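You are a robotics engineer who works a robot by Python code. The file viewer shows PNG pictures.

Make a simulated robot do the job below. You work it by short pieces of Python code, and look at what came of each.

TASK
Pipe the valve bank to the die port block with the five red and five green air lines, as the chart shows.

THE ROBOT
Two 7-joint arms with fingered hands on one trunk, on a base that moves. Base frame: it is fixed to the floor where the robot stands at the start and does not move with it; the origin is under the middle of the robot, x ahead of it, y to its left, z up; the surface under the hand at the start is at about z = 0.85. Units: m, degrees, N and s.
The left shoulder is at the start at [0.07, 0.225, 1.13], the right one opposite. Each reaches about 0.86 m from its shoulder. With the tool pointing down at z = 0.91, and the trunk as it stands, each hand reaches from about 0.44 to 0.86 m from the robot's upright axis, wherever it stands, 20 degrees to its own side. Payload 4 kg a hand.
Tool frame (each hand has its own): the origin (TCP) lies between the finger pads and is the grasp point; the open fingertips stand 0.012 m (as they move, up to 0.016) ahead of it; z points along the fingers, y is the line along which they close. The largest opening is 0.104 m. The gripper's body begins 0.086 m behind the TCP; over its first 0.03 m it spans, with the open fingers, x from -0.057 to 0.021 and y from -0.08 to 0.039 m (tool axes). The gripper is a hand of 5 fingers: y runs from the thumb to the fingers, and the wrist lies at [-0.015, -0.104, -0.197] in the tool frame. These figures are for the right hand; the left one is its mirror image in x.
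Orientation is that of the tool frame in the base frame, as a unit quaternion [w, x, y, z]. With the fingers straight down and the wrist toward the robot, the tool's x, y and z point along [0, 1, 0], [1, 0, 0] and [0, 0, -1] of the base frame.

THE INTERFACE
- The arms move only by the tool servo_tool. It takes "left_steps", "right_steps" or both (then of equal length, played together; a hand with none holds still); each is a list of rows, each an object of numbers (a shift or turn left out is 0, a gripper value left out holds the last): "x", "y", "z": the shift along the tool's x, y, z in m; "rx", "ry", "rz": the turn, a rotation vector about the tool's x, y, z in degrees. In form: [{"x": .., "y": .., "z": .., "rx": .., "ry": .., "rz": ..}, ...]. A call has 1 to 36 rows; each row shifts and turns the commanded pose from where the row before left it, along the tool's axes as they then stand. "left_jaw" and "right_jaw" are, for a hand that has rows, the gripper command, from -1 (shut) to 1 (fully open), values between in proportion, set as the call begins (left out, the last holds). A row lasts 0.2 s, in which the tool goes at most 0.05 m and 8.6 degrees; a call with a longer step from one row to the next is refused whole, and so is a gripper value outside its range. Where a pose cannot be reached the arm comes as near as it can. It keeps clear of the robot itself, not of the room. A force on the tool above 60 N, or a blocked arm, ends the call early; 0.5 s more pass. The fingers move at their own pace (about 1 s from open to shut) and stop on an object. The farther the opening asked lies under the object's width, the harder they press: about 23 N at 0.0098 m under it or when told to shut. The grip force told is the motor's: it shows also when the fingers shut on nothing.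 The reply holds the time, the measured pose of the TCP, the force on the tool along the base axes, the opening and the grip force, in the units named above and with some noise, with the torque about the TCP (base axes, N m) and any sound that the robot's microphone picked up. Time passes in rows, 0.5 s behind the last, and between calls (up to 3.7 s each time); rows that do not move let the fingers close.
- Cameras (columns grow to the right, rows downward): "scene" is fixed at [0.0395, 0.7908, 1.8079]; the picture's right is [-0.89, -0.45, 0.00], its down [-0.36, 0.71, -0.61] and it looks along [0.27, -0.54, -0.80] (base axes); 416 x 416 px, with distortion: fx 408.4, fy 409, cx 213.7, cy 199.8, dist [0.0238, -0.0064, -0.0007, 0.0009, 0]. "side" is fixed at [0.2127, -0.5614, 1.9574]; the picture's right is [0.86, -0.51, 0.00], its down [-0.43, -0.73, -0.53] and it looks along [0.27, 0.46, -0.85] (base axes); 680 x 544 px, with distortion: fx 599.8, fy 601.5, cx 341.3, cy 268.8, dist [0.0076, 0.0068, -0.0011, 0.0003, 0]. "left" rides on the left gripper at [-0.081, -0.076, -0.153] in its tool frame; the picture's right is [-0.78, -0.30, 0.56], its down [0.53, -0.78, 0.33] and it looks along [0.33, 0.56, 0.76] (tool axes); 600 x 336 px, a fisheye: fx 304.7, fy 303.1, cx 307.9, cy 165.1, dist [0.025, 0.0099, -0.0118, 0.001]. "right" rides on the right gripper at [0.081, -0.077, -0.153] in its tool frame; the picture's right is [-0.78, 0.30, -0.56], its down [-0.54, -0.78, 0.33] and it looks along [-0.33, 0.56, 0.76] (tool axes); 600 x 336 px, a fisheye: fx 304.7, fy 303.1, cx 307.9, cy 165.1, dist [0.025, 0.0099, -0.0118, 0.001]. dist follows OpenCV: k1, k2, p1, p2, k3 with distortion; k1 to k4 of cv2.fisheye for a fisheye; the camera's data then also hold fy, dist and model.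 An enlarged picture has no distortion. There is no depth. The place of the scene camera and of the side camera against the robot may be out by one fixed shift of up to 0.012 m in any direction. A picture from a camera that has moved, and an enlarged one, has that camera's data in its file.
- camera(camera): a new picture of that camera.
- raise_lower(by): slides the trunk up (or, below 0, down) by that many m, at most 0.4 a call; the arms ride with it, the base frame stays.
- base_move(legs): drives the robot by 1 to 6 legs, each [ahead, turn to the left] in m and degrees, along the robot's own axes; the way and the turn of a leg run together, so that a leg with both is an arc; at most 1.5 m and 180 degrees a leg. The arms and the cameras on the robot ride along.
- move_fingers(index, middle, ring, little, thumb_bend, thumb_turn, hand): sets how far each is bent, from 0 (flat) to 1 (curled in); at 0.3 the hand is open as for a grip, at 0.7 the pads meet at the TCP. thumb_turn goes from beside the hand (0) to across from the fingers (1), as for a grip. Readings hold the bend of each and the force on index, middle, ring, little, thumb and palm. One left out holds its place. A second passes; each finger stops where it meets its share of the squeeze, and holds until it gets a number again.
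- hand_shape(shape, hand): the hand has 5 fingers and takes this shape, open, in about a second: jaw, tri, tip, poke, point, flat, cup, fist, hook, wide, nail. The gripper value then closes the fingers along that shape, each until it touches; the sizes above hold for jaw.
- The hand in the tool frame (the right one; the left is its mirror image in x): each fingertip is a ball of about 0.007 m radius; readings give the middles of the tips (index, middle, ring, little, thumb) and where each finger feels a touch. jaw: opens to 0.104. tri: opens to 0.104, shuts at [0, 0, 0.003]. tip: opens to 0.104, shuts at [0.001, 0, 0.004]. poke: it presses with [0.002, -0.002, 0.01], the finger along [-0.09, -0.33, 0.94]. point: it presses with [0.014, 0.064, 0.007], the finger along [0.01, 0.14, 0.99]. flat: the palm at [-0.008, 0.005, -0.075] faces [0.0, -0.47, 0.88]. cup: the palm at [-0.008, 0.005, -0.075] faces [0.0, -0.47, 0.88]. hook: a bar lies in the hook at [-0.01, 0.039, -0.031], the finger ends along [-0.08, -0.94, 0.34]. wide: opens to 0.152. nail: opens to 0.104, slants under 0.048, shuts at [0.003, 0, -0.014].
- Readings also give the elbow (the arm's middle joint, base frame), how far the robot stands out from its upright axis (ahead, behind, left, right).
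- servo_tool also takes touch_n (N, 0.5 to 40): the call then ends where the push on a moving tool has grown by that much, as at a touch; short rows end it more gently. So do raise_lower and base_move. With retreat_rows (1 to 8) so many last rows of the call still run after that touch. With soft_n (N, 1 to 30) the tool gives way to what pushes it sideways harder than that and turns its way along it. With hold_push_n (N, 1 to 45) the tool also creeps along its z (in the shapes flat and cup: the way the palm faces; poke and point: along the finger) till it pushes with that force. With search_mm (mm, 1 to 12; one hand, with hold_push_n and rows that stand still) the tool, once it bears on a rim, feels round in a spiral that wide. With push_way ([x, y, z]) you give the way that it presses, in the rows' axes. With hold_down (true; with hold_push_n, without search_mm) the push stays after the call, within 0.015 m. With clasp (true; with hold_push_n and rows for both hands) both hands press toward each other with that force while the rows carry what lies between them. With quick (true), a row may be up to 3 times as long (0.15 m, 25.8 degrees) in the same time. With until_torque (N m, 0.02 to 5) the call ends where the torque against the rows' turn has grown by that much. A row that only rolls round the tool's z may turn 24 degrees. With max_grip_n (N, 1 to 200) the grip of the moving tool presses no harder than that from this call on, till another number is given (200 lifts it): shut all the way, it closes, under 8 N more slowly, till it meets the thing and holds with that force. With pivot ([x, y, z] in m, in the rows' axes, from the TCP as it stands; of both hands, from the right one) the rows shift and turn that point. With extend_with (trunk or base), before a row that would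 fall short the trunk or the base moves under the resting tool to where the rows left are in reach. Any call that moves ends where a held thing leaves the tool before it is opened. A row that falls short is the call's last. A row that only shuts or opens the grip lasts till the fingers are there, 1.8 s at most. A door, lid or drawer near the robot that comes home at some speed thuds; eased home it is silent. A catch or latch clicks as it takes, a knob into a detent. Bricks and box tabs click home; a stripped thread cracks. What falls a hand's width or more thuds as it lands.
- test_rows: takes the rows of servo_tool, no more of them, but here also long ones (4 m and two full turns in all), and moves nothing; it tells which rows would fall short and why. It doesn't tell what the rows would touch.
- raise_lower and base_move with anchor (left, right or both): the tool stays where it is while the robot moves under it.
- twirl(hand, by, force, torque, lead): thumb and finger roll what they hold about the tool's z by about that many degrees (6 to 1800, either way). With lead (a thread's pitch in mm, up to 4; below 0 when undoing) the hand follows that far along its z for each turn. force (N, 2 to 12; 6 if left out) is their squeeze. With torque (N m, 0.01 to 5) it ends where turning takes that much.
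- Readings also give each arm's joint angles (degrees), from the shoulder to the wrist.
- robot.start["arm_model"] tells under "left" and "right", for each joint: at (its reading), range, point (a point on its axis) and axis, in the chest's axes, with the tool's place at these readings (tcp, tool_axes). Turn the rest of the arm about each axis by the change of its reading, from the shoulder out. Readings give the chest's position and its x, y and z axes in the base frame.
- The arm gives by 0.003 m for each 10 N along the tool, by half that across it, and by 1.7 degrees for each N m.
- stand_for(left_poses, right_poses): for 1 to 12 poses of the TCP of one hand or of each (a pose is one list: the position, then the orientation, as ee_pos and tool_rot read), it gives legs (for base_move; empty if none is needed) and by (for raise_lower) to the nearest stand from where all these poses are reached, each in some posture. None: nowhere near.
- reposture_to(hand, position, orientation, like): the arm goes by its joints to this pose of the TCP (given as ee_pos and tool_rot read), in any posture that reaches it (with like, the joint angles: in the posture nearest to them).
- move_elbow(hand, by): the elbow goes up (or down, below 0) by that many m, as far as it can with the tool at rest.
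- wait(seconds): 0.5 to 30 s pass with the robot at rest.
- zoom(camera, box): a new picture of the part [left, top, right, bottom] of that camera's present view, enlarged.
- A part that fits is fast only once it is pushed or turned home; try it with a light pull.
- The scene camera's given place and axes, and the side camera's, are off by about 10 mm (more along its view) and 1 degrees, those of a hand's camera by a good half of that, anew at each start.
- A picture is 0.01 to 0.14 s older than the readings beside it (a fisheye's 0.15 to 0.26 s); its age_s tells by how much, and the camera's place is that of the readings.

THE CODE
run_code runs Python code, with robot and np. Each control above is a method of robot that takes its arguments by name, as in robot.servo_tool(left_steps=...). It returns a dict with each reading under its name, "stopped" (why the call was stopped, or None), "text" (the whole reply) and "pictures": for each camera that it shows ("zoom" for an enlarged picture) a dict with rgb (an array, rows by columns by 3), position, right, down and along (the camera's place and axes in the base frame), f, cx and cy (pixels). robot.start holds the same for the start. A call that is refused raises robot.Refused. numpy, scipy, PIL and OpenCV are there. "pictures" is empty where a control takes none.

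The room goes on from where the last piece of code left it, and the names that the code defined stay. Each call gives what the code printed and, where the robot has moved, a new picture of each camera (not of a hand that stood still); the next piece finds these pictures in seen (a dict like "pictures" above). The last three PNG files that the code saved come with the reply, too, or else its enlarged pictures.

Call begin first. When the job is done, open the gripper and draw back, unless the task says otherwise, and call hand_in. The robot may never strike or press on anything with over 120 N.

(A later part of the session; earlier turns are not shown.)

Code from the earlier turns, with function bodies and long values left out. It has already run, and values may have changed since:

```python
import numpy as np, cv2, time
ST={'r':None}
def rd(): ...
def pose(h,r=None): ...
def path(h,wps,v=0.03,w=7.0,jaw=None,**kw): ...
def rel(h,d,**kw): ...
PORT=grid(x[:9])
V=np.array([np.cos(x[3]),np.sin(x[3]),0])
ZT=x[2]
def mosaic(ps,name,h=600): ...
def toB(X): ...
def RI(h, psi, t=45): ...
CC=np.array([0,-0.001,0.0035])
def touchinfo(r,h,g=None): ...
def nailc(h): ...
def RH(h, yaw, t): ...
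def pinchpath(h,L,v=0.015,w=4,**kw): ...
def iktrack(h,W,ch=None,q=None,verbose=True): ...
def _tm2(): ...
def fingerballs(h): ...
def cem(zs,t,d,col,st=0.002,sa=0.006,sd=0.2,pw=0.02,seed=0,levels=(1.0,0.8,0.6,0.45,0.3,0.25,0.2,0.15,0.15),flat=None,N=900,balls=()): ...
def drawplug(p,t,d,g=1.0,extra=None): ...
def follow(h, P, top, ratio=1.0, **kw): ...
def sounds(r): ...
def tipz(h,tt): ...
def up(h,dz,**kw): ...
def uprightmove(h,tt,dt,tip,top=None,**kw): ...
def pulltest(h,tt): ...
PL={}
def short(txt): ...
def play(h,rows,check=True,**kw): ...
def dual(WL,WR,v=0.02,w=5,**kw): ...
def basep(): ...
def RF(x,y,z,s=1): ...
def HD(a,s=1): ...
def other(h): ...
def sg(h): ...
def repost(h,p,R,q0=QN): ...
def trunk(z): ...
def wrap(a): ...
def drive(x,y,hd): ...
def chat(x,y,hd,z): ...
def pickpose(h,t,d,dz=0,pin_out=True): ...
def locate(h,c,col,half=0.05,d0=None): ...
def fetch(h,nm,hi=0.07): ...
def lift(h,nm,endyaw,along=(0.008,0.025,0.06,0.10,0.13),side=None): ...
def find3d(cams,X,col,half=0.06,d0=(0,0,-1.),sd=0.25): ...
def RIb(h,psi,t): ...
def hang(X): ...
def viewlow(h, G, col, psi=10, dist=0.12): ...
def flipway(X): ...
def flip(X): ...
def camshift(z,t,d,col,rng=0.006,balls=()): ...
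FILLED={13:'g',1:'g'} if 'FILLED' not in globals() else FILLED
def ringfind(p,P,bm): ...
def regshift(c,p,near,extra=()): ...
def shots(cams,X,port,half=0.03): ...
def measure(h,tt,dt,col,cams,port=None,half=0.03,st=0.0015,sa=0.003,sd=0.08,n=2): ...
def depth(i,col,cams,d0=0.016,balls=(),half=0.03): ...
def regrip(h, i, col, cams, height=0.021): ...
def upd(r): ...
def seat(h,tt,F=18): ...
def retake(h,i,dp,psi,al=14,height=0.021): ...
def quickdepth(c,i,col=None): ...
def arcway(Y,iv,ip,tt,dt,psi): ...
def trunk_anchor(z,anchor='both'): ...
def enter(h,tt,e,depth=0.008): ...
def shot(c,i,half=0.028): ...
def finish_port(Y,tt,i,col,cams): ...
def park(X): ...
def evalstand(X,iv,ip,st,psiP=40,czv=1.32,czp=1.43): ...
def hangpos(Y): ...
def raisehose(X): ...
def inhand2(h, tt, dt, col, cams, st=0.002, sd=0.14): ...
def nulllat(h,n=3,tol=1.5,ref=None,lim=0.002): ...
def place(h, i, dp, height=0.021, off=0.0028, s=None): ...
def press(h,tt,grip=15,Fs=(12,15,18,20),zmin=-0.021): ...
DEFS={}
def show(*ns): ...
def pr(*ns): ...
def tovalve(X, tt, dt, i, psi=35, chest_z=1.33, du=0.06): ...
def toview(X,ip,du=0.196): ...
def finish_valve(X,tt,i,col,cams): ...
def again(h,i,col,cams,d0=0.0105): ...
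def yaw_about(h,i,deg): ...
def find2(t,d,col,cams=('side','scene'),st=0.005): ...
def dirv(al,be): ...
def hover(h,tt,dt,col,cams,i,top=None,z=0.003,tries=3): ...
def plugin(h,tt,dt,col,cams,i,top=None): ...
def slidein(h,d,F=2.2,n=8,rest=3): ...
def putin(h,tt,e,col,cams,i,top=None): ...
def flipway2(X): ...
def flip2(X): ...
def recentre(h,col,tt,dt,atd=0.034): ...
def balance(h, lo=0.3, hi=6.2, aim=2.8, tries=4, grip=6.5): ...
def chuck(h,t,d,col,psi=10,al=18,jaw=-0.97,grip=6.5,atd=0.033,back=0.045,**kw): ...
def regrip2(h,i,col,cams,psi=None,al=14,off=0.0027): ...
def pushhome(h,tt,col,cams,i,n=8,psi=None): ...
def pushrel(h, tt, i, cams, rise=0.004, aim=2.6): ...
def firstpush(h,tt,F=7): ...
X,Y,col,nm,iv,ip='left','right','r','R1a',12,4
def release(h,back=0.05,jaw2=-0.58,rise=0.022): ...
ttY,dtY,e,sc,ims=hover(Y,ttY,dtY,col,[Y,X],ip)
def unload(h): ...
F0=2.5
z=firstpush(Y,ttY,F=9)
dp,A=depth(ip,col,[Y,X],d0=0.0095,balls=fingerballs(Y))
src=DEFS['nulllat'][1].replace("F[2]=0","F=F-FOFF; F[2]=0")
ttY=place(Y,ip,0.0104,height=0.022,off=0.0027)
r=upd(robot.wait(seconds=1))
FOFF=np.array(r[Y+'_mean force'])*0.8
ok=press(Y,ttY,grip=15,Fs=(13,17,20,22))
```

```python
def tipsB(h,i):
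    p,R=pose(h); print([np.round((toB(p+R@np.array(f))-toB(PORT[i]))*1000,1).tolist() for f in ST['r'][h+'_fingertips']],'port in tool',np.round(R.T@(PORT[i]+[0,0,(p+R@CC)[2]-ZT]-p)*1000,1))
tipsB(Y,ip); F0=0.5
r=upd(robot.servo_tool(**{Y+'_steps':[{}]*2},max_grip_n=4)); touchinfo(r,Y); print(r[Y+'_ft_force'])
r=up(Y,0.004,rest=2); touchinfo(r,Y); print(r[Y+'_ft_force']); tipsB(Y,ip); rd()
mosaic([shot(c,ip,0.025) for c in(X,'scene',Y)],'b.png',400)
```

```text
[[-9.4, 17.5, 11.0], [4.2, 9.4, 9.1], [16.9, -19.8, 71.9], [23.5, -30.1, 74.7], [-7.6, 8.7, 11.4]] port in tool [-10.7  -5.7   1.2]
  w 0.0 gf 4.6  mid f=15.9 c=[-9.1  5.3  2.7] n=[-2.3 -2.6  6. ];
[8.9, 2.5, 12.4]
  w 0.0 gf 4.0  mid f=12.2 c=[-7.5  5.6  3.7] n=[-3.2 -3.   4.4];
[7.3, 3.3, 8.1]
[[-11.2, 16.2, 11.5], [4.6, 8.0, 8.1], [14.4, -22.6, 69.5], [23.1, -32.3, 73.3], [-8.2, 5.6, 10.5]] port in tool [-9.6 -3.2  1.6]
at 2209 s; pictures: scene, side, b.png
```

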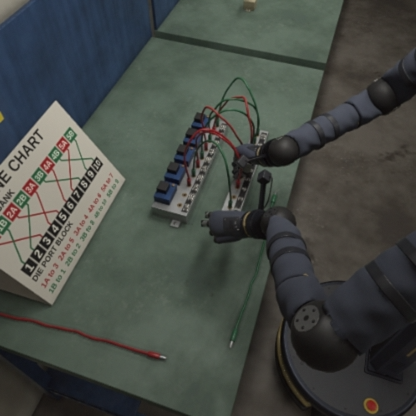

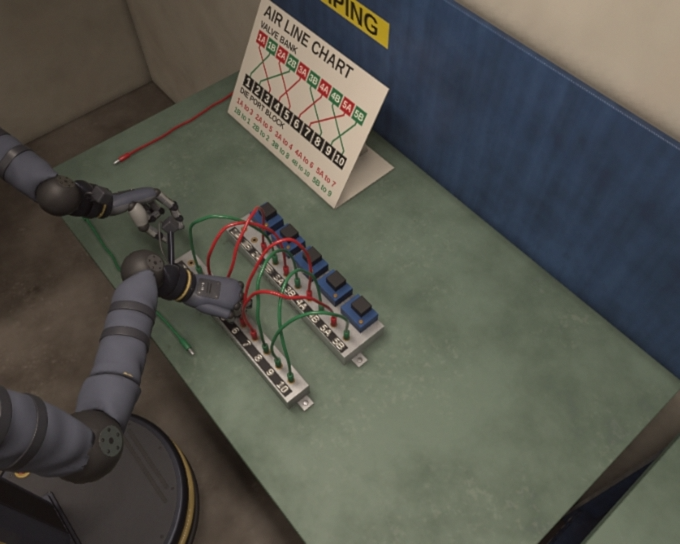

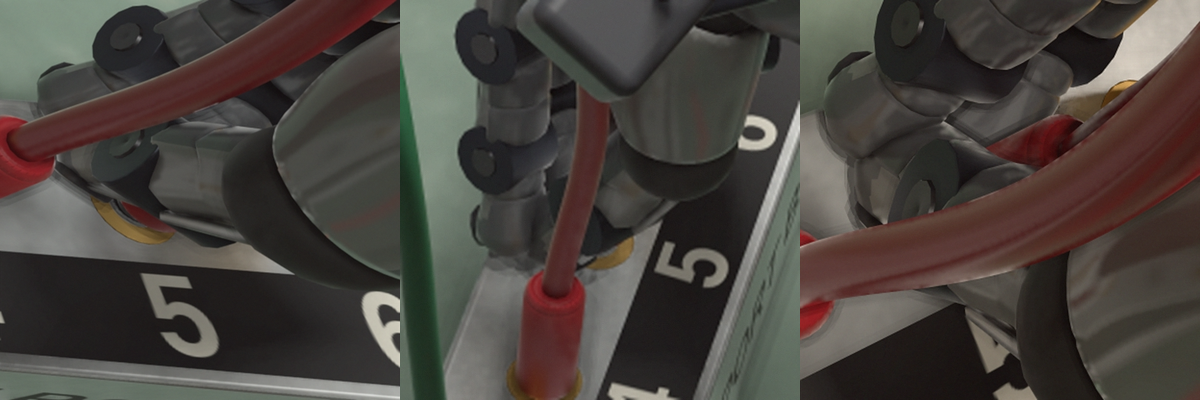

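```python
r=up(Y,0.003,rest=1); print(r[Y+'_ft_force'])
r=upd(robot.servo_tool(**{Y+'_steps':[{}]*5,Y+'_jaw':-0.72})); touchinfo(r,Y); print(r[Y+'_ft_force']); tipsB(Y,ip); rd()
mosaic([shot(c,ip,0.025) for c in(X,'scene',Y)],'b.png',400)
```

```text
[5.6, 4.2, 1.3]
  w 0.0152 gf 0.1 
[-3.5, 3.0, -1.5]
[[-2.4, 26.5, 12.4], [10.3, 13.8, 8.3], [12.0, -21.5, 61.2], [18.3, -31.7, 66.7], [-16.1, -0.4, 9.4]] port in tool [-11.2  -2.9   1.3]
at 2213 s; pictures: scene, right, side, b.png
```

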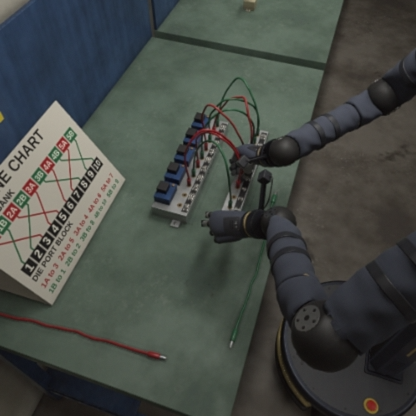

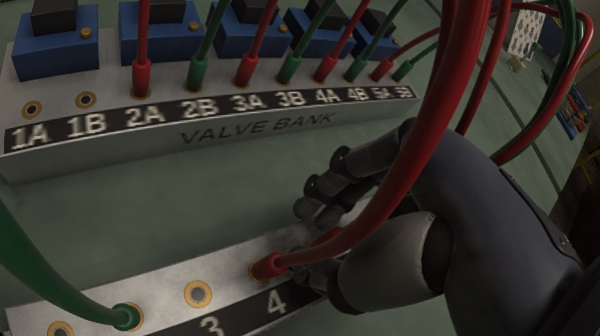

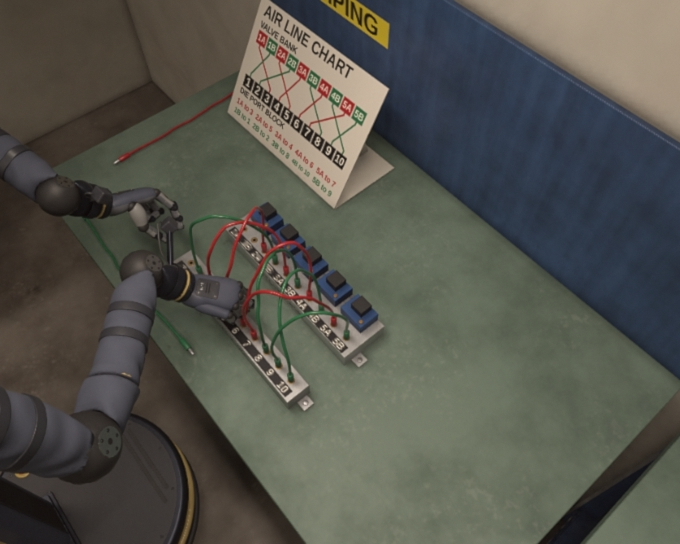

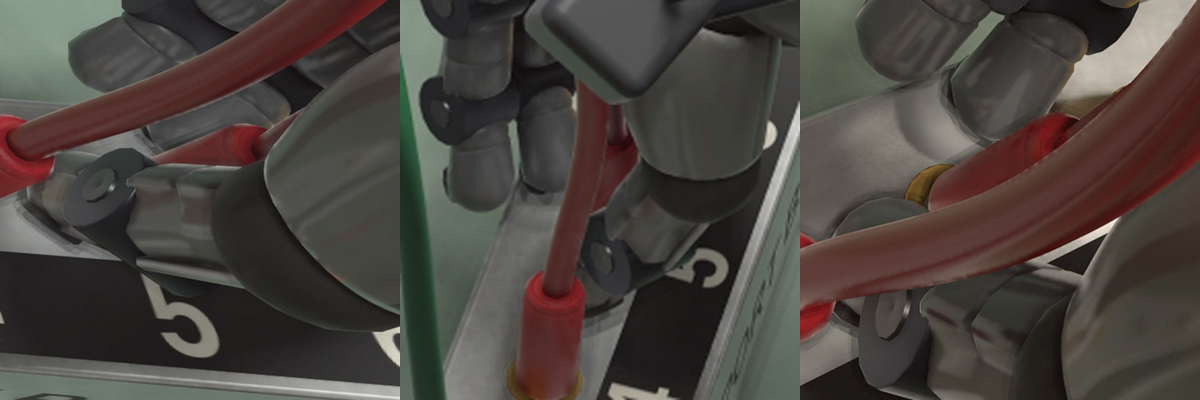

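```python
p,R=pose(Y); R1=RI(Y,42,11); g=PORT[ip]+[0,0,0.026]
path(Y,[(p+R@np.array([-0.004,-0.001,0])+[0,0,0.004],R),(g-R1@(CC+[-0.002,-0.0005,0]),R1)],v=0.003,w=3); rd(); rd(); tipsB(Y,ip); print(ST['r'][Y+'_mean force'])
dp,A=depth(ip,col,[Y,X],d0=0.0115,balls=fingerballs(Y)); mosaic(A,'a.png',330)
ttY=place(Y,ip,float(np.clip(dp,0.010,0.013)),height=0.022,off=0.0018); tipsB(Y,ip)
r=upd(robot.wait(seconds=1)); FOFF=np.array(r[Y+'_mean force'])*0.8; print(FOFF)
r=upd(robot.servo_tool(**{Y+'_steps':[{}]*9,Y+'_jaw':-0.97},max_grip_n=7)); touchinfo(r,Y); print(r[Y+'_fingertips'][:2],r[Y+'_ft_force'])
```

```text
right off target by 5.6 mm 0.7 deg
[[4.2, 14.9, 25.2], [17.9, 3.7, 22.0], [23.0, -30.4, 76.8], [30.9, -39.2, 81.0], [-7.9, -12.8, 24.0]] port in tool [2.3 0.2 3.9]
[-0.58, 0.67, -0.78]
  reg right [0, 2] [-0.3 -0.4  0.3]
  reg left [4, 0, 2] [-0.2 -0.3 -0.3]
port 4 tip-port mm [  1.17  -0.43 -12.78] tilt [ 1.6 -0.1] [0.28 0.38]
place err [ 0.3 -1.1 -0.2]
[[2.3, 19.3, 26.7], [14.4, 8.1, 22.8], [20.9, -25.9, 78.2], [29.1, -34.9, 82.4], [-9.8, -8.4, 25.5]] port in tool [-2.  -1.8  3.1]
[-0.928  0.04  -0.864]
  w 0.0007 gf 5.1  idx f=0.5 c=[8.6 0.8 2.7] n=[-3.2 -1.7 -0.9]; mid f=4.4 c=[-9.1  7.4  4.7] n=[ 3.2 -4.1  0.4]; thb f=5.2 c=[  1.  -11.8   2.8] n=[-1.1  4.8  0.2];
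[[0.0086, 0.0008, 0.0027], [-0.0091, 0.0074, 0.0047]] [-0.9, 0.2, 1.2]
at 2222 s; pictures: scene, right, side, a.png
```

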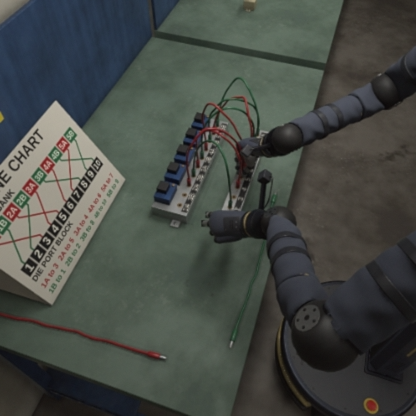

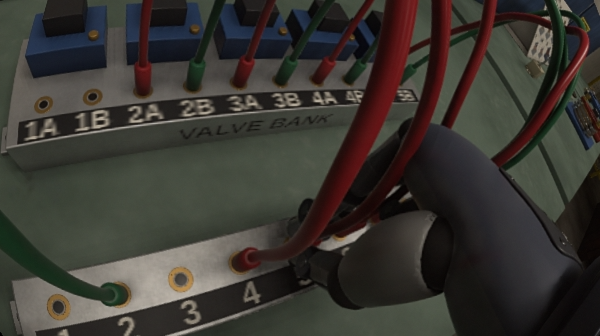

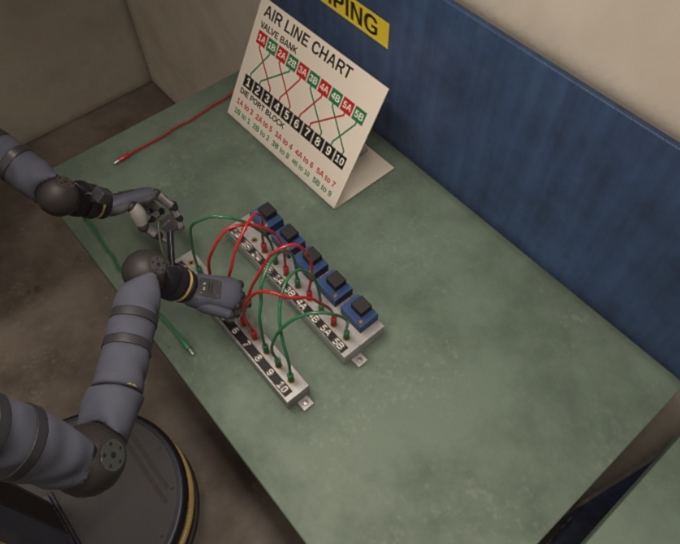

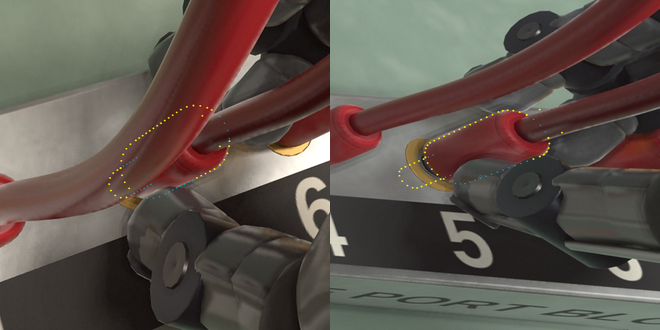

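```python
src=DEFS['press'][1].replace("if len(SND)>n or tipz(h,tt)<zmin or r['stopped']: break","if len(SND)>n or tipz(h,tt)<zmin or r['stopped'] or r[h+'_finger forces'][4]<4: break").replace("    if len(SND)>n:\n        for k in range(2):","    if len(SND)>n and tipz(h,tt)>-0.022 and ST['r'][h+'_finger forces'][4]>4:\n        for k in range(2):"); open('lib41.py','w').write(src); exec(src)
ok=press(Y,ttY,grip=15,Fs=(12,15,18,20),zmin=-0.0225); print(ok,ST['r'][Y+'_torque']); touchinfo(ST['r'],Y); tipsB(Y,ip); mosaic([shot(c,ip,0.022) for c in(X,'scene')],'b.png',330)
```

```text
w 0.0002 gf 14.5  idx f=1.6 c=[ 7.7 -1.9  2.5] n=[-2.4  0.3 -1.4]; mid f=11.1 c=[-9.1  7.4  4.7] n=[ 2.6 -3.5  2.4]; thb f=14.0 c=[  0.9 -11.2   3.8] n=[-1.1  6.1 -0.5];
 push 12 lat [-0.3 -0.8] tip z -13.8 [-1.3, -0.9, 11.9] None [] [1.2, 14.2, 0.0, 0.0, 17.3, 0.0]
 push 15 lat [ 0.1 -1.2] tip z -15.5 [-1.6, -1.9, 10.7] None ['heard: snap'] [1.8, 15.3, 0.0, 0.0, 17.0, 0.0]
 seat tip z -15.9 -> -18.8 [-2.5, -1.9, 18.0] [2.1, 16.5, 0.0, 0.0, 17.8, 0.0]
snap [(2228.0, 'heard: snap')]
True [-0.14, 0.01, -0.03]
  w 0.0002 gf 14.9  idx f=2.1 c=[ 7.9 -4.1  2.4] n=[-3.4  1.9 -4.2]; mid f=16.5 c=[-6.8  6.9  4.7] n=[ 1.9 -3.2  3.1]; thb f=17.8 c=[  1.8 -11.9   4.1] n=[-0.8  5.5 -1.5];
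[[-9.9, 4.1, 21.7], [8.0, 3.0, 17.0], [22.7, -26.4, 81.7], [32.2, -34.5, 86.6], [-10.8, -5.5, 18.9]] port in tool [-2.5 -0.6  3. ]
at 2231 s; pictures: scene, right, side, b.png
```

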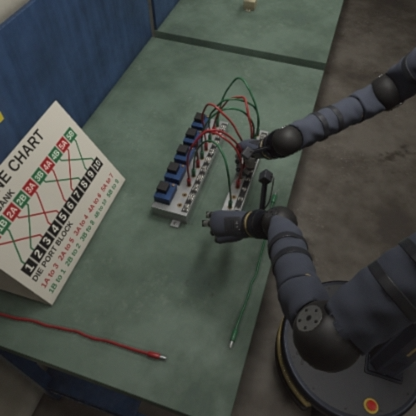

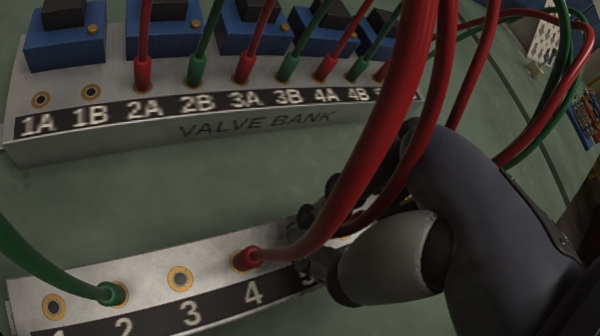

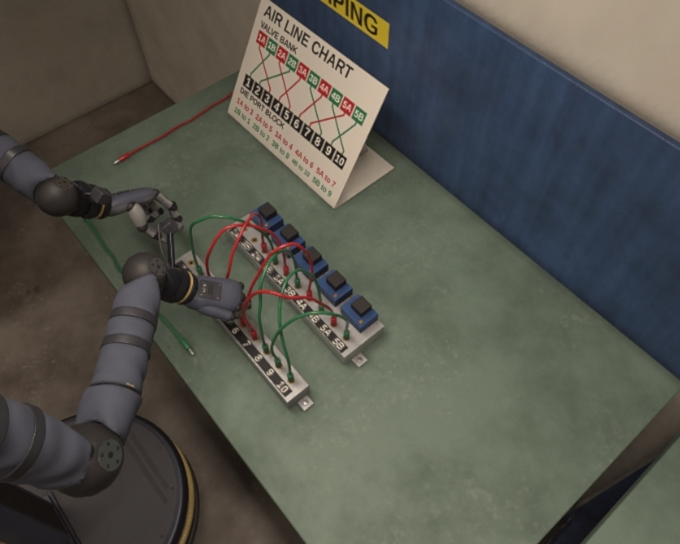

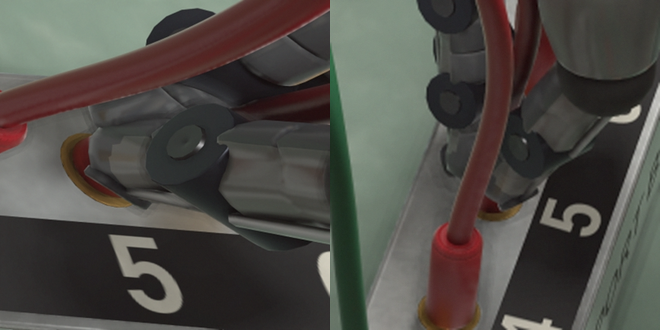

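```python
open('lib42.py','w').write('''
def finish_port(Y,tt,i,col,cams):
    pulltest(Y,tt); r=release(Y,back=0.022,rise=0.032); FILLED[i]=col
    if r['stopped']: return False
    r=rel(Y,-0.075*V+[0,0,0.02],v=0.01,touch_n=4)
    if r['stopped']: return False
    r=rel(Y,[0,0,0.14],v=0.025); rd()
    dp,ims=depth(i,col,cams); mosaic(ims,'a.png',350); return True
def tipsB(h,i):
    p,R=pose(h); print([np.round((toB(p+R@np.array(f))-toB(PORT[i]))*1000,1).tolist() for f in ST['r'][h+'_fingertips']],'port in tool',np.round(R.T@(PORT[i]+[0,0,(p+R@CC)[2]-ZT]-p)*1000,1))
'''); exec(open('lib42.py').read()); F0=0.0; FOFF=np.zeros(3)
print(finish_port(Y,ttY,ip,col,[X,'scene','side']))
```

```text
pull: Fz -3.5 tip z -15.6 []
  w 0.0078 gf 0.1  thb f=0.5 c=[  0.3 -12.4   3.2] n=[1.1 7.5 0.2];
  w 0.0245 gf 0.0 
  w 0.0235 gf 0.1 
  reg left [0, 2] [-0.2 -0.1 -0.4]
port 4 tip-port mm [ -1.82   1.09 -16.06] tilt [-4.1  1.7] [0.39 0.46 0.53]
True
at 2250 s; pictures: scene, right, side, a.png
```

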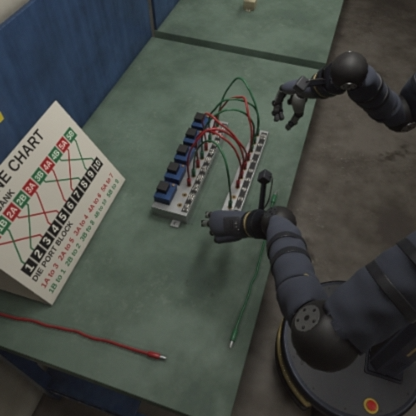

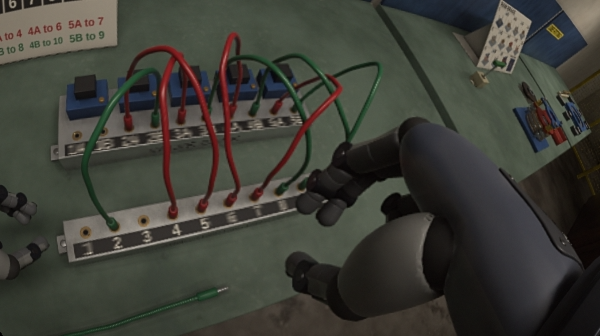

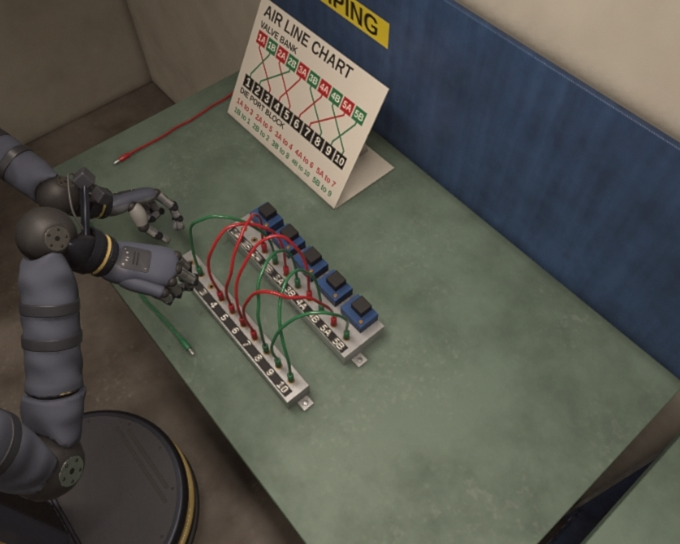

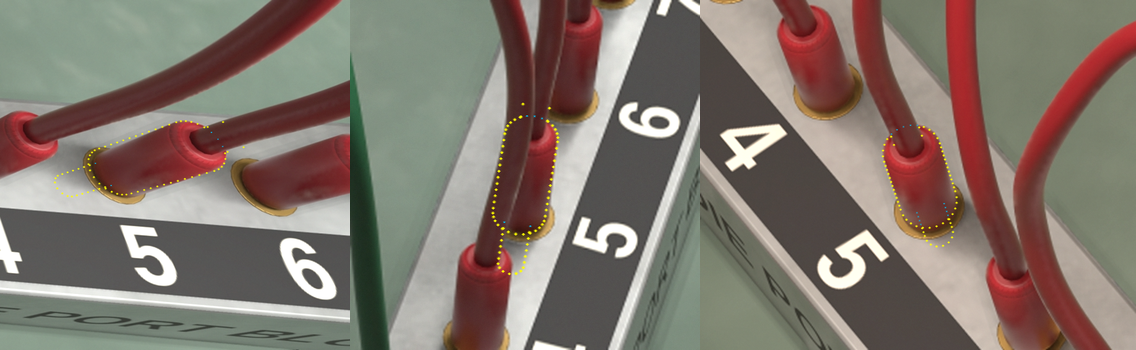

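```python
X,Y,col,nm,iv,ip='left','right','g','G1a',11,0
park(X); drive(-0.38,0.17,10); trunk(1.19)
upd(robot.hand_shape(shape='nail',hand=X)); upd(robot.servo_tool(**{X+'_steps':[{}]*5,X+'_jaw':-0.5}))
ok=fetch(X,nm); show(ST['r'],X)
t,d,_=PL[nm]; g=t-0.03*d
L=[(g-al*d+[0,0,hh]+sd*V,RH(X,yw,tl)) for al,hh,tl,yw,sd in zip((0.008,0.03,0.07,0.12,0.17),(0.05,0.10,0.2,0.3,0.42),(15,32,52,68,82),(100,98,88,70,55),(0,0.005,0.015,0.03,0.04))]
o=iktrack(X,[(g_-R_@nailc(X),R_) for g_,R_ in L])
```

```text
repost left None [53.9, 64.6, -42.1, 119.6, 60.5, -80.4, 46.7]
park left [53.9, 64.6, -42.1, 119.6, 60.5, -80.4, 46.7]
  right off target by 4.1 mm 0.5 deg
repost right None [91.1, 63.8, -62.2, 128.2, 48.0, -75.1, -14.6]
park right [91.1, 63.8, -62.2, 128.2, 48.0, -75.1, -14.6]
legs [[0.0, -36.026], [-0.196, 0.0], [0.0, 36.526]]
None [-0.3776, 0.1667, 10.3] []
flat plug [-0.3224 -0.1094  0.8568] heading 98.6 [0.66]
vs side cam mm [4.9 3.1 0. ]
  w 0.027 gf 0.1  idx f=1.0 c=[ -2.6  19.6 -14.1] n=[-2.6 -3.   7.9];
  w 0.0071 gf 5.0  idx f=3.9 c=[ -4.4   9.3 -14.1] n=[ 1.2 -5.1  1. ]; thb f=3.8 c=[ -3.9 -12.9 -15.1] n=[1.  5.5 1.9];
None pos [0.1389, 0.4669, 0.8614] q [0.0, 0.653, 0.757, -0.002] F [0.2, -0.4, -1.3] w 0.0071 gf 5.0 J [45.8, 45.7, -56.5, 107.4, 33.7, -73.2, 51.4] elb [-0.2109, 0.6552, 1.0322]
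   l [ 54  39 -62 108  26 -91  50] e 0.00 elb [-0.17  0.63  1.04] wr [0.04 0.41 1.09]
   l [  64   30  -70  106   21 -107   44] e 0.00 elb [-0.11  0.59  1.07] wr [0.06 0.34 1.12]
   l [  83   21  -83  103   25 -115   33] e 0.00 elb [-0.06  0.56  1.16] wr [0.06 0.27 1.18]
   l [  95   17  -87  105   24 -109   16] e 0.00 elb [-0.05  0.53  1.22] wr [0.03 0.23 1.24]
   l [107  14 -85 103  24 -98   1] e 0.00 elb [-0.06  0.52  1.29] wr [0.02 0.22 1.32]
at 2287 s; pictures: scene, right, left, side, pick.png
```

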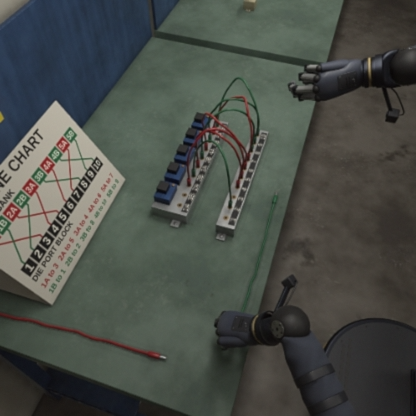

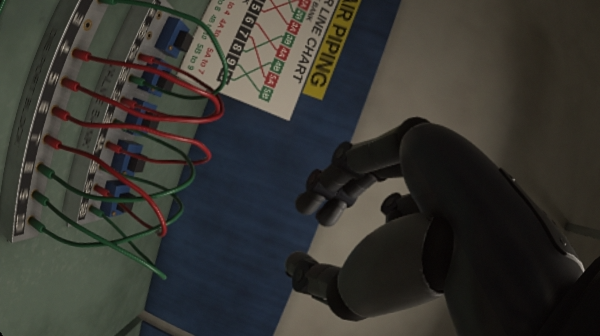

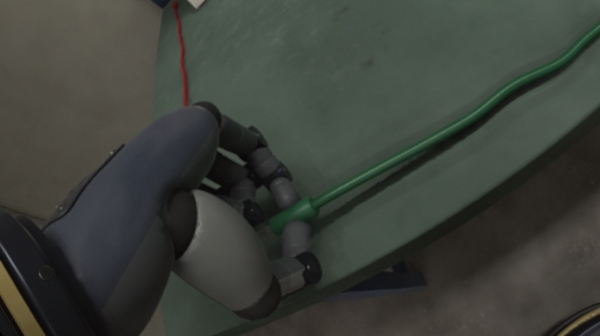

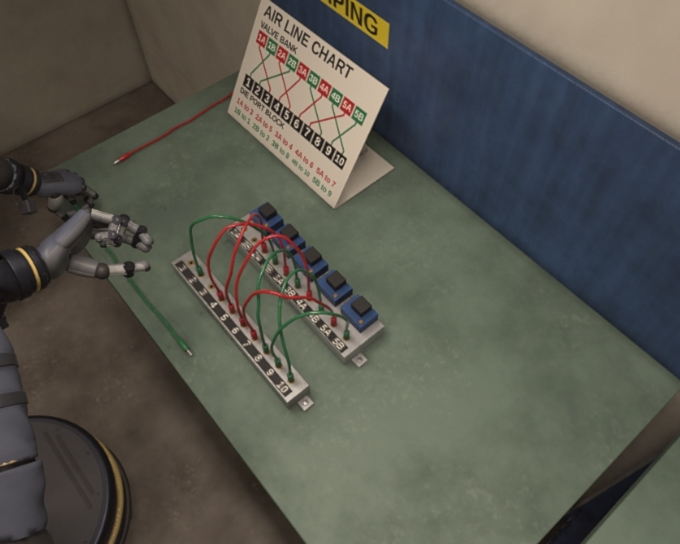

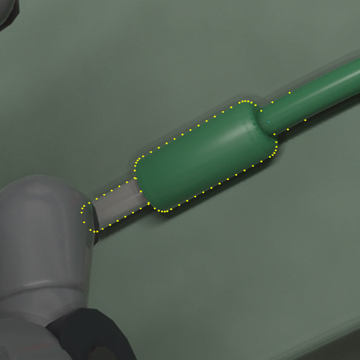

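```python
r=pinchpath(X,L); touchinfo(r,X); assert r[X+'_finger forces'][4]>2
raisehose(X); drive(-0.21,0.11,10); touchinfo(ST['r'],X)
G=pose(X)[0]+pose(X)[1]@nailc(X)-[0,0,0.42]; print(G,toB(G))
try: t,d,sc,ims=viewlow(Y,G,col)
except Exception as ex: print(ex)
t,d,sc,ims=find2(G-[0,0,0.032],np.array([0,0,-1.]),col,cams=('side','scene',Y),st=0.006); mosaic(ims,'a.png',330); print(t-0.03*d-G)
assert sc[:2].min()>0.4
ttY,dtY=chuck(Y,t,d,col,lo=0.5,hi=4.3,aim=2.3,tries=5)
ttY,dtY,sc,ims=measure(Y,ttY,dtY,col,[Y,'scene'],None,st=0.0025,sd=0.15,n=3); mosaic(ims,'b.png',300)
```

```text
w 0.0067 gf 5.4  idx f=3.9 c=[ -4.4   9.3 -14.1] n=[ 1.5 -5.2  1.4]; thb f=3.9 c=[ -1.4 -13.1 -15.1] n=[-0.2  6.9  0.6];
  w 0.0069 gf 4.6  idx f=4.2 c=[ -4.4   9.3 -14.1] n=[ 0.7 -5.1  1.1]; thb f=4.4 c=[ -3.  -12.9 -15.6] n=[0.1 6.2 1.7];
legs [[0.0, -28.991], [0.177, 0.0], [0.0, 28.691]]
None [-0.2115, 0.1093, 10.0] []
  w 0.0069 gf 4.5  idx f=4.1 c=[ -4.4   9.3 -14.1] n=[ 0.1 -5.1  1.5]; thb f=4.0 c=[ -3.  -12.9 -15.6] n=[0.  5.9 1.5];
[0.382  0.2646 1.1319] [-0.0546  0.0962  1.1319]
plug [-0.0516  0.0938  1.098 ] dir [ 0.0062 -0.0135 -0.9999] score [0.49 0.45 0.55] ['right', 'side', 'scene']
plug [-0.0517  0.0938  1.098 ] dir [ 0.0065 -0.0143 -0.9999] score [0.44 0.54 0.47] [np.float64(1.44), np.float64(1.45), np.float64(1.45), np.float64(1.45)]
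[-0.002  -0.0028 -0.0039]
own-camera shift [ 0.7  4.9 -0.1] [0.59] move [ 1.8  4.7 -1.3]
  w 0.0043 gf 6.7  idx f=3.0 c=[9.8 4.4 4.3] n=[-4.6 -2.3 -2. ]; mid f=3.5 c=[-8.9  6.9  3.8] n=[ 4.6 -4.   1.8]; thb f=5.4 c=[  0.2 -12.9   1.7] n=[0.4 5.9 1.4];
  balance 2.5 [3.0, 3.5] 5.4
inhand tip [-7.3 -4.  32.8] alpha -13.4 beta -2.8 [0.57 0.54]
at 2325 s; pictures: scene, right, left, side, a.png, chuck.png, b.png
```

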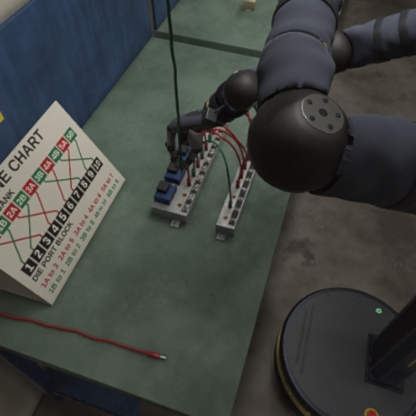

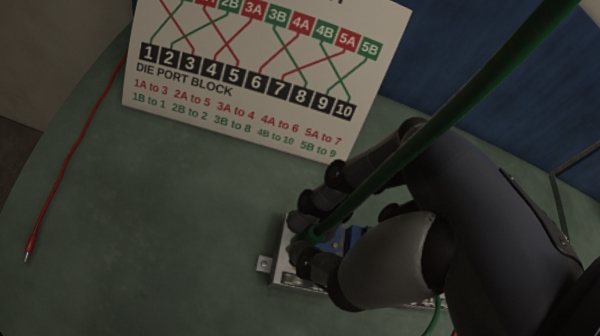

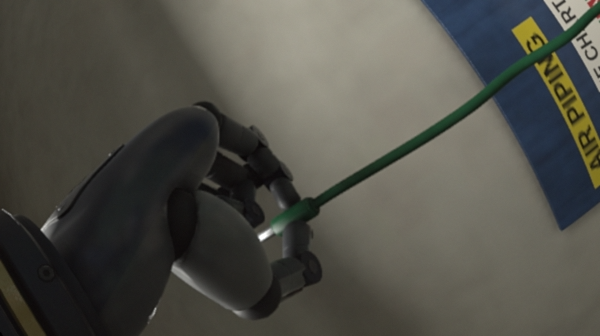

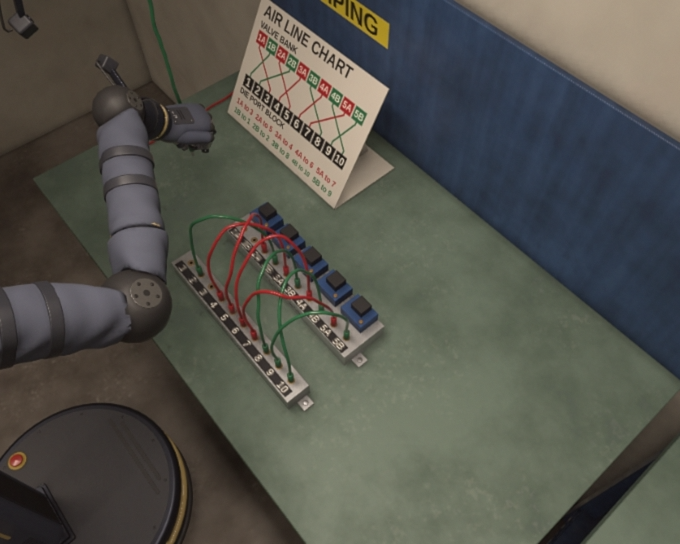

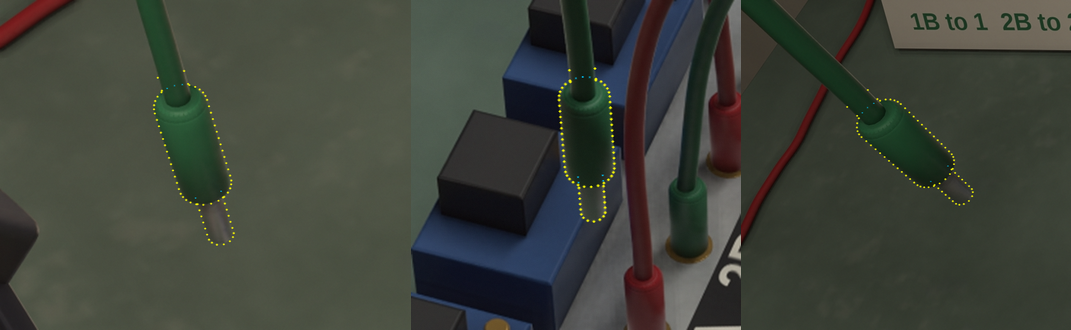

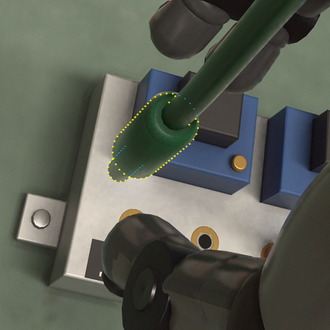

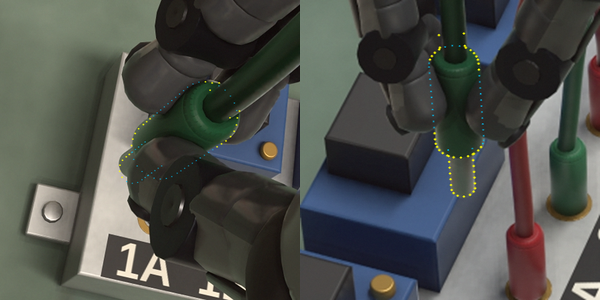

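```python
r=upd(robot.servo_tool(**{Y+'_steps':[{}]*2,Y+'_jaw':-0.97},max_grip_n=7)); touchinfo(r,Y)
flip(X)
try: t,d,sc,ims=viewlow(X,hangpos(Y),col)
except Exception as ex: print(ex)
touchinfo(ST['r'],Y); print(toB(hangpos(Y)))
t,d,sc,ims=find2(t,d,col,cams=('side','scene',X),st=0.007); mosaic(ims,'a.png',300)
assert np.sort(sc)[1]>0.42 and np.linalg.norm(t-0.03*d-hangpos(Y))<0.05
ttX,dtX=chuck(X,t,d,col,lo=-2.5,hi=4.2,aim=1.0)
ttX,dtX,sc,ims=inhand2(X,ttX,dtX,col,[X,'side']); mosaic(ims,'b.png',300)
```

```text
w 0.0043 gf 7.0  idx f=3.2 c=[9.8 4.4 4.3] n=[-5.  -2.  -1.2]; mid f=3.5 c=[-8.9  6.9  3.8] n=[ 4.7 -3.8  0.8]; thb f=5.5 c=[  0.2 -12.9   1.7] n=[0.1 6.5 1.3];
  w 0.0054 gf 6.5  idx f=3.8 c=[9.8 4.4 4.3] n=[-4.9 -1.8 -4.6]; mid f=4.6 c=[-8.6  6.3  3. ] n=[ 2.7 -3.8  2.1]; thb f=5.4 c=[  0.4 -12.    1.5] n=[-0.6  5.3  1.6];
  w 0.0073 gf 4.9  idx f=3.8 c=[ -4.4   9.3 -13.4] n=[ 2.2 -4.8  0.8]; thb f=4.1 c=[ -3.  -12.9 -15.6] n=[-0.2  5.5  3.6];
  w 0.0036 gf 7.0  idx f=3.6 c=[9.8 4.4 4.3] n=[-3.5 -2.5 -1.9]; mid f=4.7 c=[-8.6  6.3  3. ] n=[ 3.4 -3.   2.5]; thb f=5.3 c=[  1.2 -11.9   3.7] n=[-1.9  5.9 -0.1];
  w 0.0072 gf 5.0  idx f=4.1 c=[ -4.4   9.3 -13.4] n=[ 3.4 -5.4  2.5]; thb f=4.2 c=[ -1.9 -13.2 -15.5] n=[-0.3  5.2  4.6];
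  w 0.0044 gf 7.5  idx f=4.9 c=[9.8 4.4 4.3] n=[-4.3 -0.9 -3.5]; mid f=5.6 c=[-9.3  5.7  2.9] n=[ 2.7 -2.1  2.5]; thb f=6.0 c=[  0.4 -11.5   2.3] n=[-0.6  5.6  0.8];
plug [0.0021 0.0657 1.122 ] dir [-0.0542  0.0302 -0.9981] score [0.42 0.48] ['left', 'side']
  w 0.0044 gf 6.9  idx f=4.7 c=[9.8 4.4 4.3] n=[-4.5 -2.5 -3.9]; mid f=5.7 c=[-9.3  5.7  2.9] n=[ 3.1 -2.9  1.6]; thb f=5.9 c=[  0.4 -11.5   2.3] n=[-0.7  4.4  0.7];
[0.0112 0.0696 1.1501]
plug [0.0016 0.0661 1.1215] dir [-0.0398  0.042  -0.9983] score [0.51 0.49 0.37] [np.float64(1.37), np.float64(1.37), np.float64(1.37), np.float64(1.37)]
own-camera shift [0.9 2.3 0.1] [0.53] move [0.5 4.3 1. ]
  w 0.0038 gf 7.0  idx f=2.1 c=[-8.7  7.8  3.8] n=[ 5.9 -2.8 -0.1]; mid f=4.0 c=[ 8.9 12.2  2.2] n=[-3.  -5.6  2.8]; thb f=5.8 c=[ 0.3 -7.3  3.2] n=[-0.4  4.3 -0.2];
  balance 4.4 [2.1, 4.0] 5.8
  w 0.0029 gf 6.3  idx f=4.7 c=[-8.6  9.9  4.6] n=[ 2.7 -2.6 -1.5]; mid f=3.6 c=[8.5 7.7 4.3] n=[-4.8 -1.6  3. ]; thb f=6.0 c=[ 0.1 -8.7  3.4] n=[-1.4  5.3 -0.5];
  balance -2.2 [4.7, 3.6] 6.0
  reg left [10, 11] [ 0.7 -0.6 -0.2]
inhand tip [ 6.4 -1.5 36.4] alpha 12.5 beta -4.9 [0.54 0.43]
at 2365 s; pictures: scene, right, left, side, a.png, chuck.png, b.png
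```

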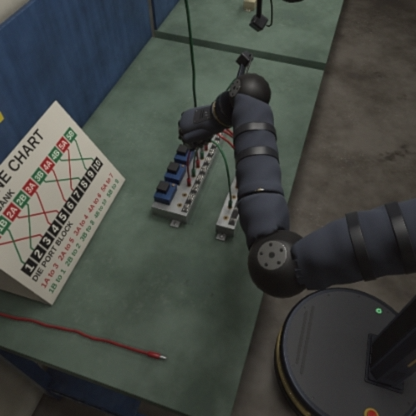

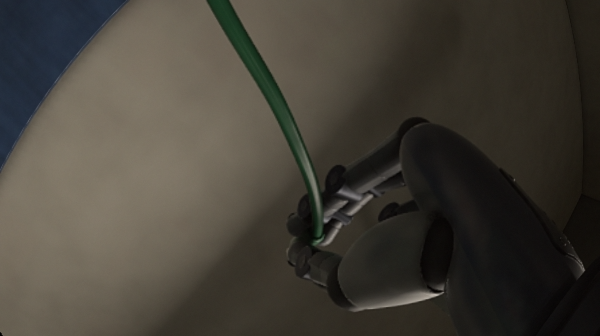

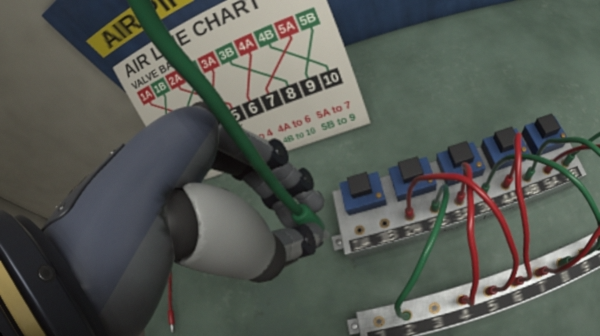

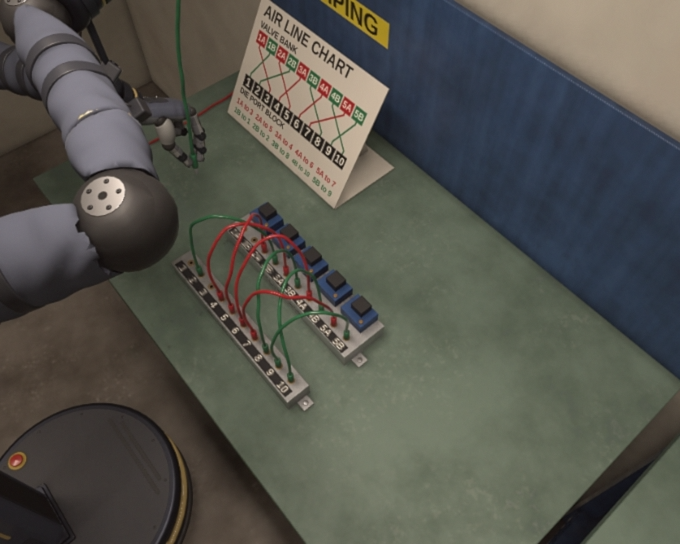

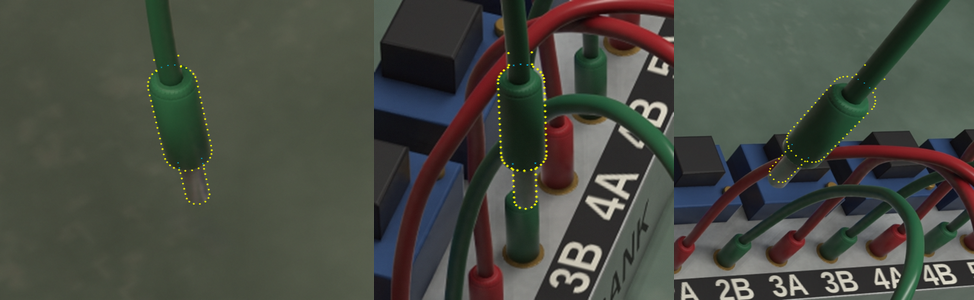

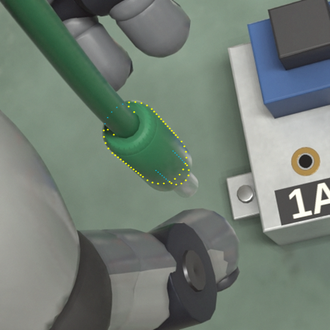

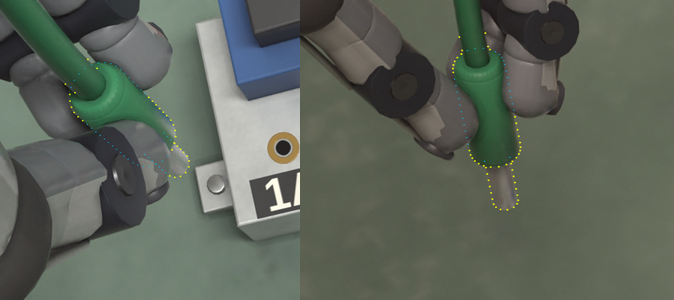

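```python
tovalve(X,ttX,dtX,iv,psi=36,chest_z=1.32,du=0.11)
ttX,dtX,sc,ims=measure(X,ttX,dtX,col,[X,'side'],PORT[iv],st=.002,n=3); mosaic(ims+[shot('scene',iv,0.04)],'a.png',380)
```

```text
w 0.0028 gf 5.8  idx f=5.7 c=[-7.8  8.4  3.9] n=[ 2.6 -2.5 -1.2]; mid f=4.2 c=[8.5 7.7 4.3] n=[-4.3 -3.4  1.8]; thb f=6.0 c=[ -0.2 -10.7   3.3] n=[0.1 6.4 0.5];
  w 0.002 gf 6.9  idx f=3.6 c=[8.8 2.2 3.6] n=[-2.5  0.  -2.7]; mid f=5.3 c=[-8.9  4.9  4.2] n=[ 3.5 -2.8 -0.4]; thb f=6.2 c=[  0.5 -12.5   3.1] n=[ 0.5  5.9 -0.1];
None pos [0.4341, 0.1809, 0.9516] q [0.119, 0.381, 0.917, -0.004] F [-0.2, -0.5, -0.4] w 0.0028 gf 5.8 J [58.3, -0.9, -75.2, 64.4, 11.9, -83.5, 103.8] elb [0.1017, 0.3687, 1.1512]
  reg left [11] [ 0.2 -0.2 -0. ]
inhand tip [ 3.9 -0.3 36.9] alpha 9.0 beta -1.8 [0.62 0.31]
  tip-port u,v,z mm [ 0.59  3.42 24.56] tilt u,v deg [1.4 4.6]
at 2375 s; pictures: scene, right, left, side, a.png
```

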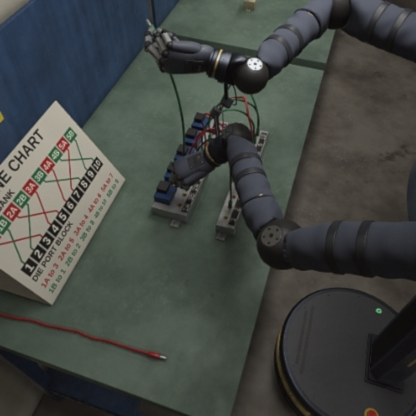

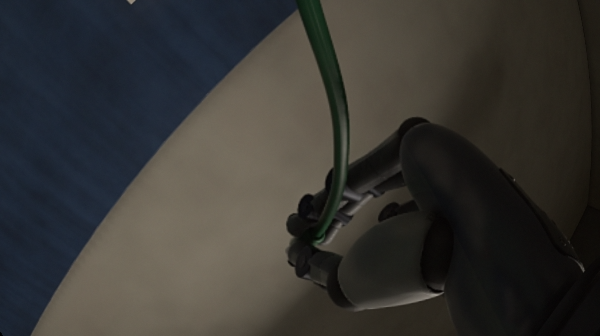

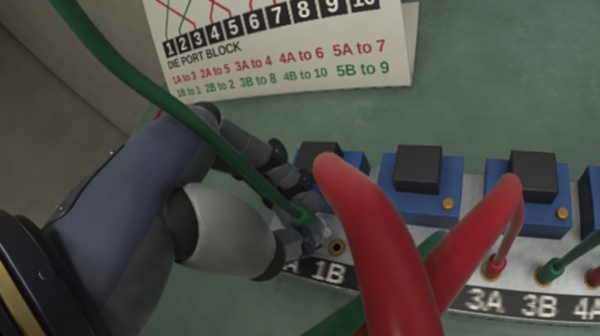

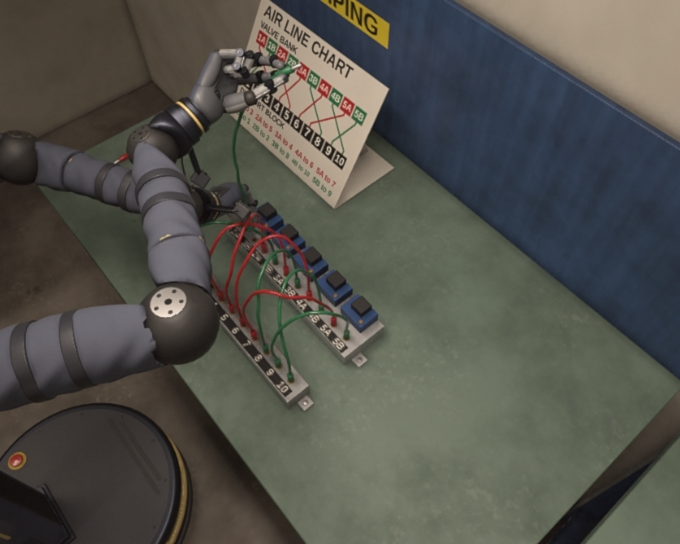

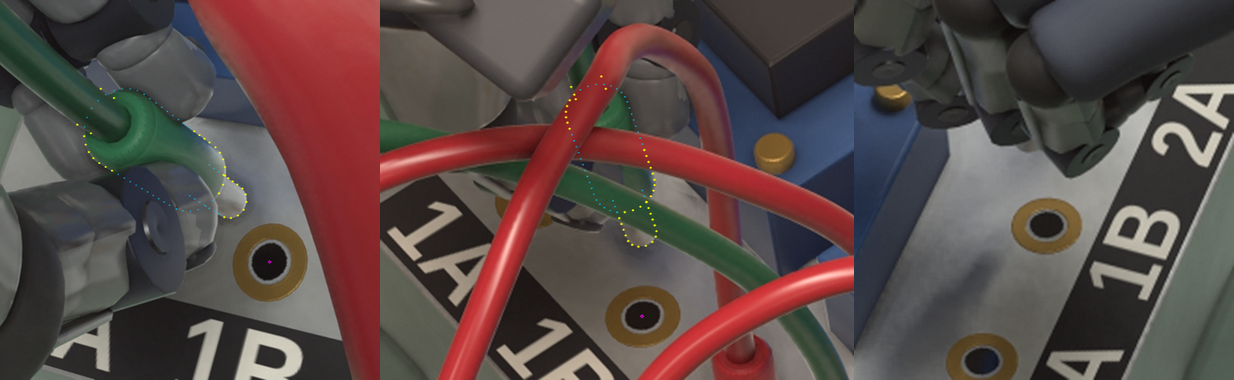

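```python
ttX,dtX,e,sc,ims=hover(X,ttX,dtX,col,[X,'side'],iv,top=np.zeros(3)); mosaic(ims+[shot('scene',iv,0.02)],'a.png',360); touchinfo(ST['r'],X); print(ST['r'][X+'_mean force'])
e[:2]*=0.6; ok=enter(X,ttX,e); rd(); mosaic([shot(c,iv,0.016) for c in(X,'side','scene')],'b.png',330); print(ok)
```

```text
reg left [11] [-0.2 -1.2 -0.6]
inhand tip [ 4.7  0.2 36.4] alpha 9.2 beta -1.6 [0.6  0.52]
  tip-port u,v,z mm [ 0.81 -0.53  2.61] tilt u,v deg [-0.4 -0.1]
  w 0.0028 gf 6.4  idx f=5.6 c=[-7.8  8.4  3.9] n=[ 3.2 -2.2 -1.2]; mid f=4.2 c=[8.5 7.7 4.3] n=[-4.4 -1.7  2.2]; thb f=6.0 c=[ -0.2 -10.7   3.3] n=[-0.1  7.3  1.3];
[-0.33, 0.17, -0.22]
STOP: stopped in row 12 (left hand): the force on the tool changed by as much as was asked; the commanded pose now l
enter: tip z -5.6 [0.2, 1.1, 1.6]
  w 0.0028 gf 6.3  idx f=5.7 c=[-7.8  8.4  3.9] n=[ 2.5 -2.6 -1. ]; mid f=4.5 c=[8.5 7.7 4.3] n=[-4.9 -2.9  1.7]; thb f=6.2 c=[ -0.2 -10.7   3.3] n=[0.8 6.8 0. ];
True
at 2381 s; pictures: scene, right, left, side, a.png, b.png
```

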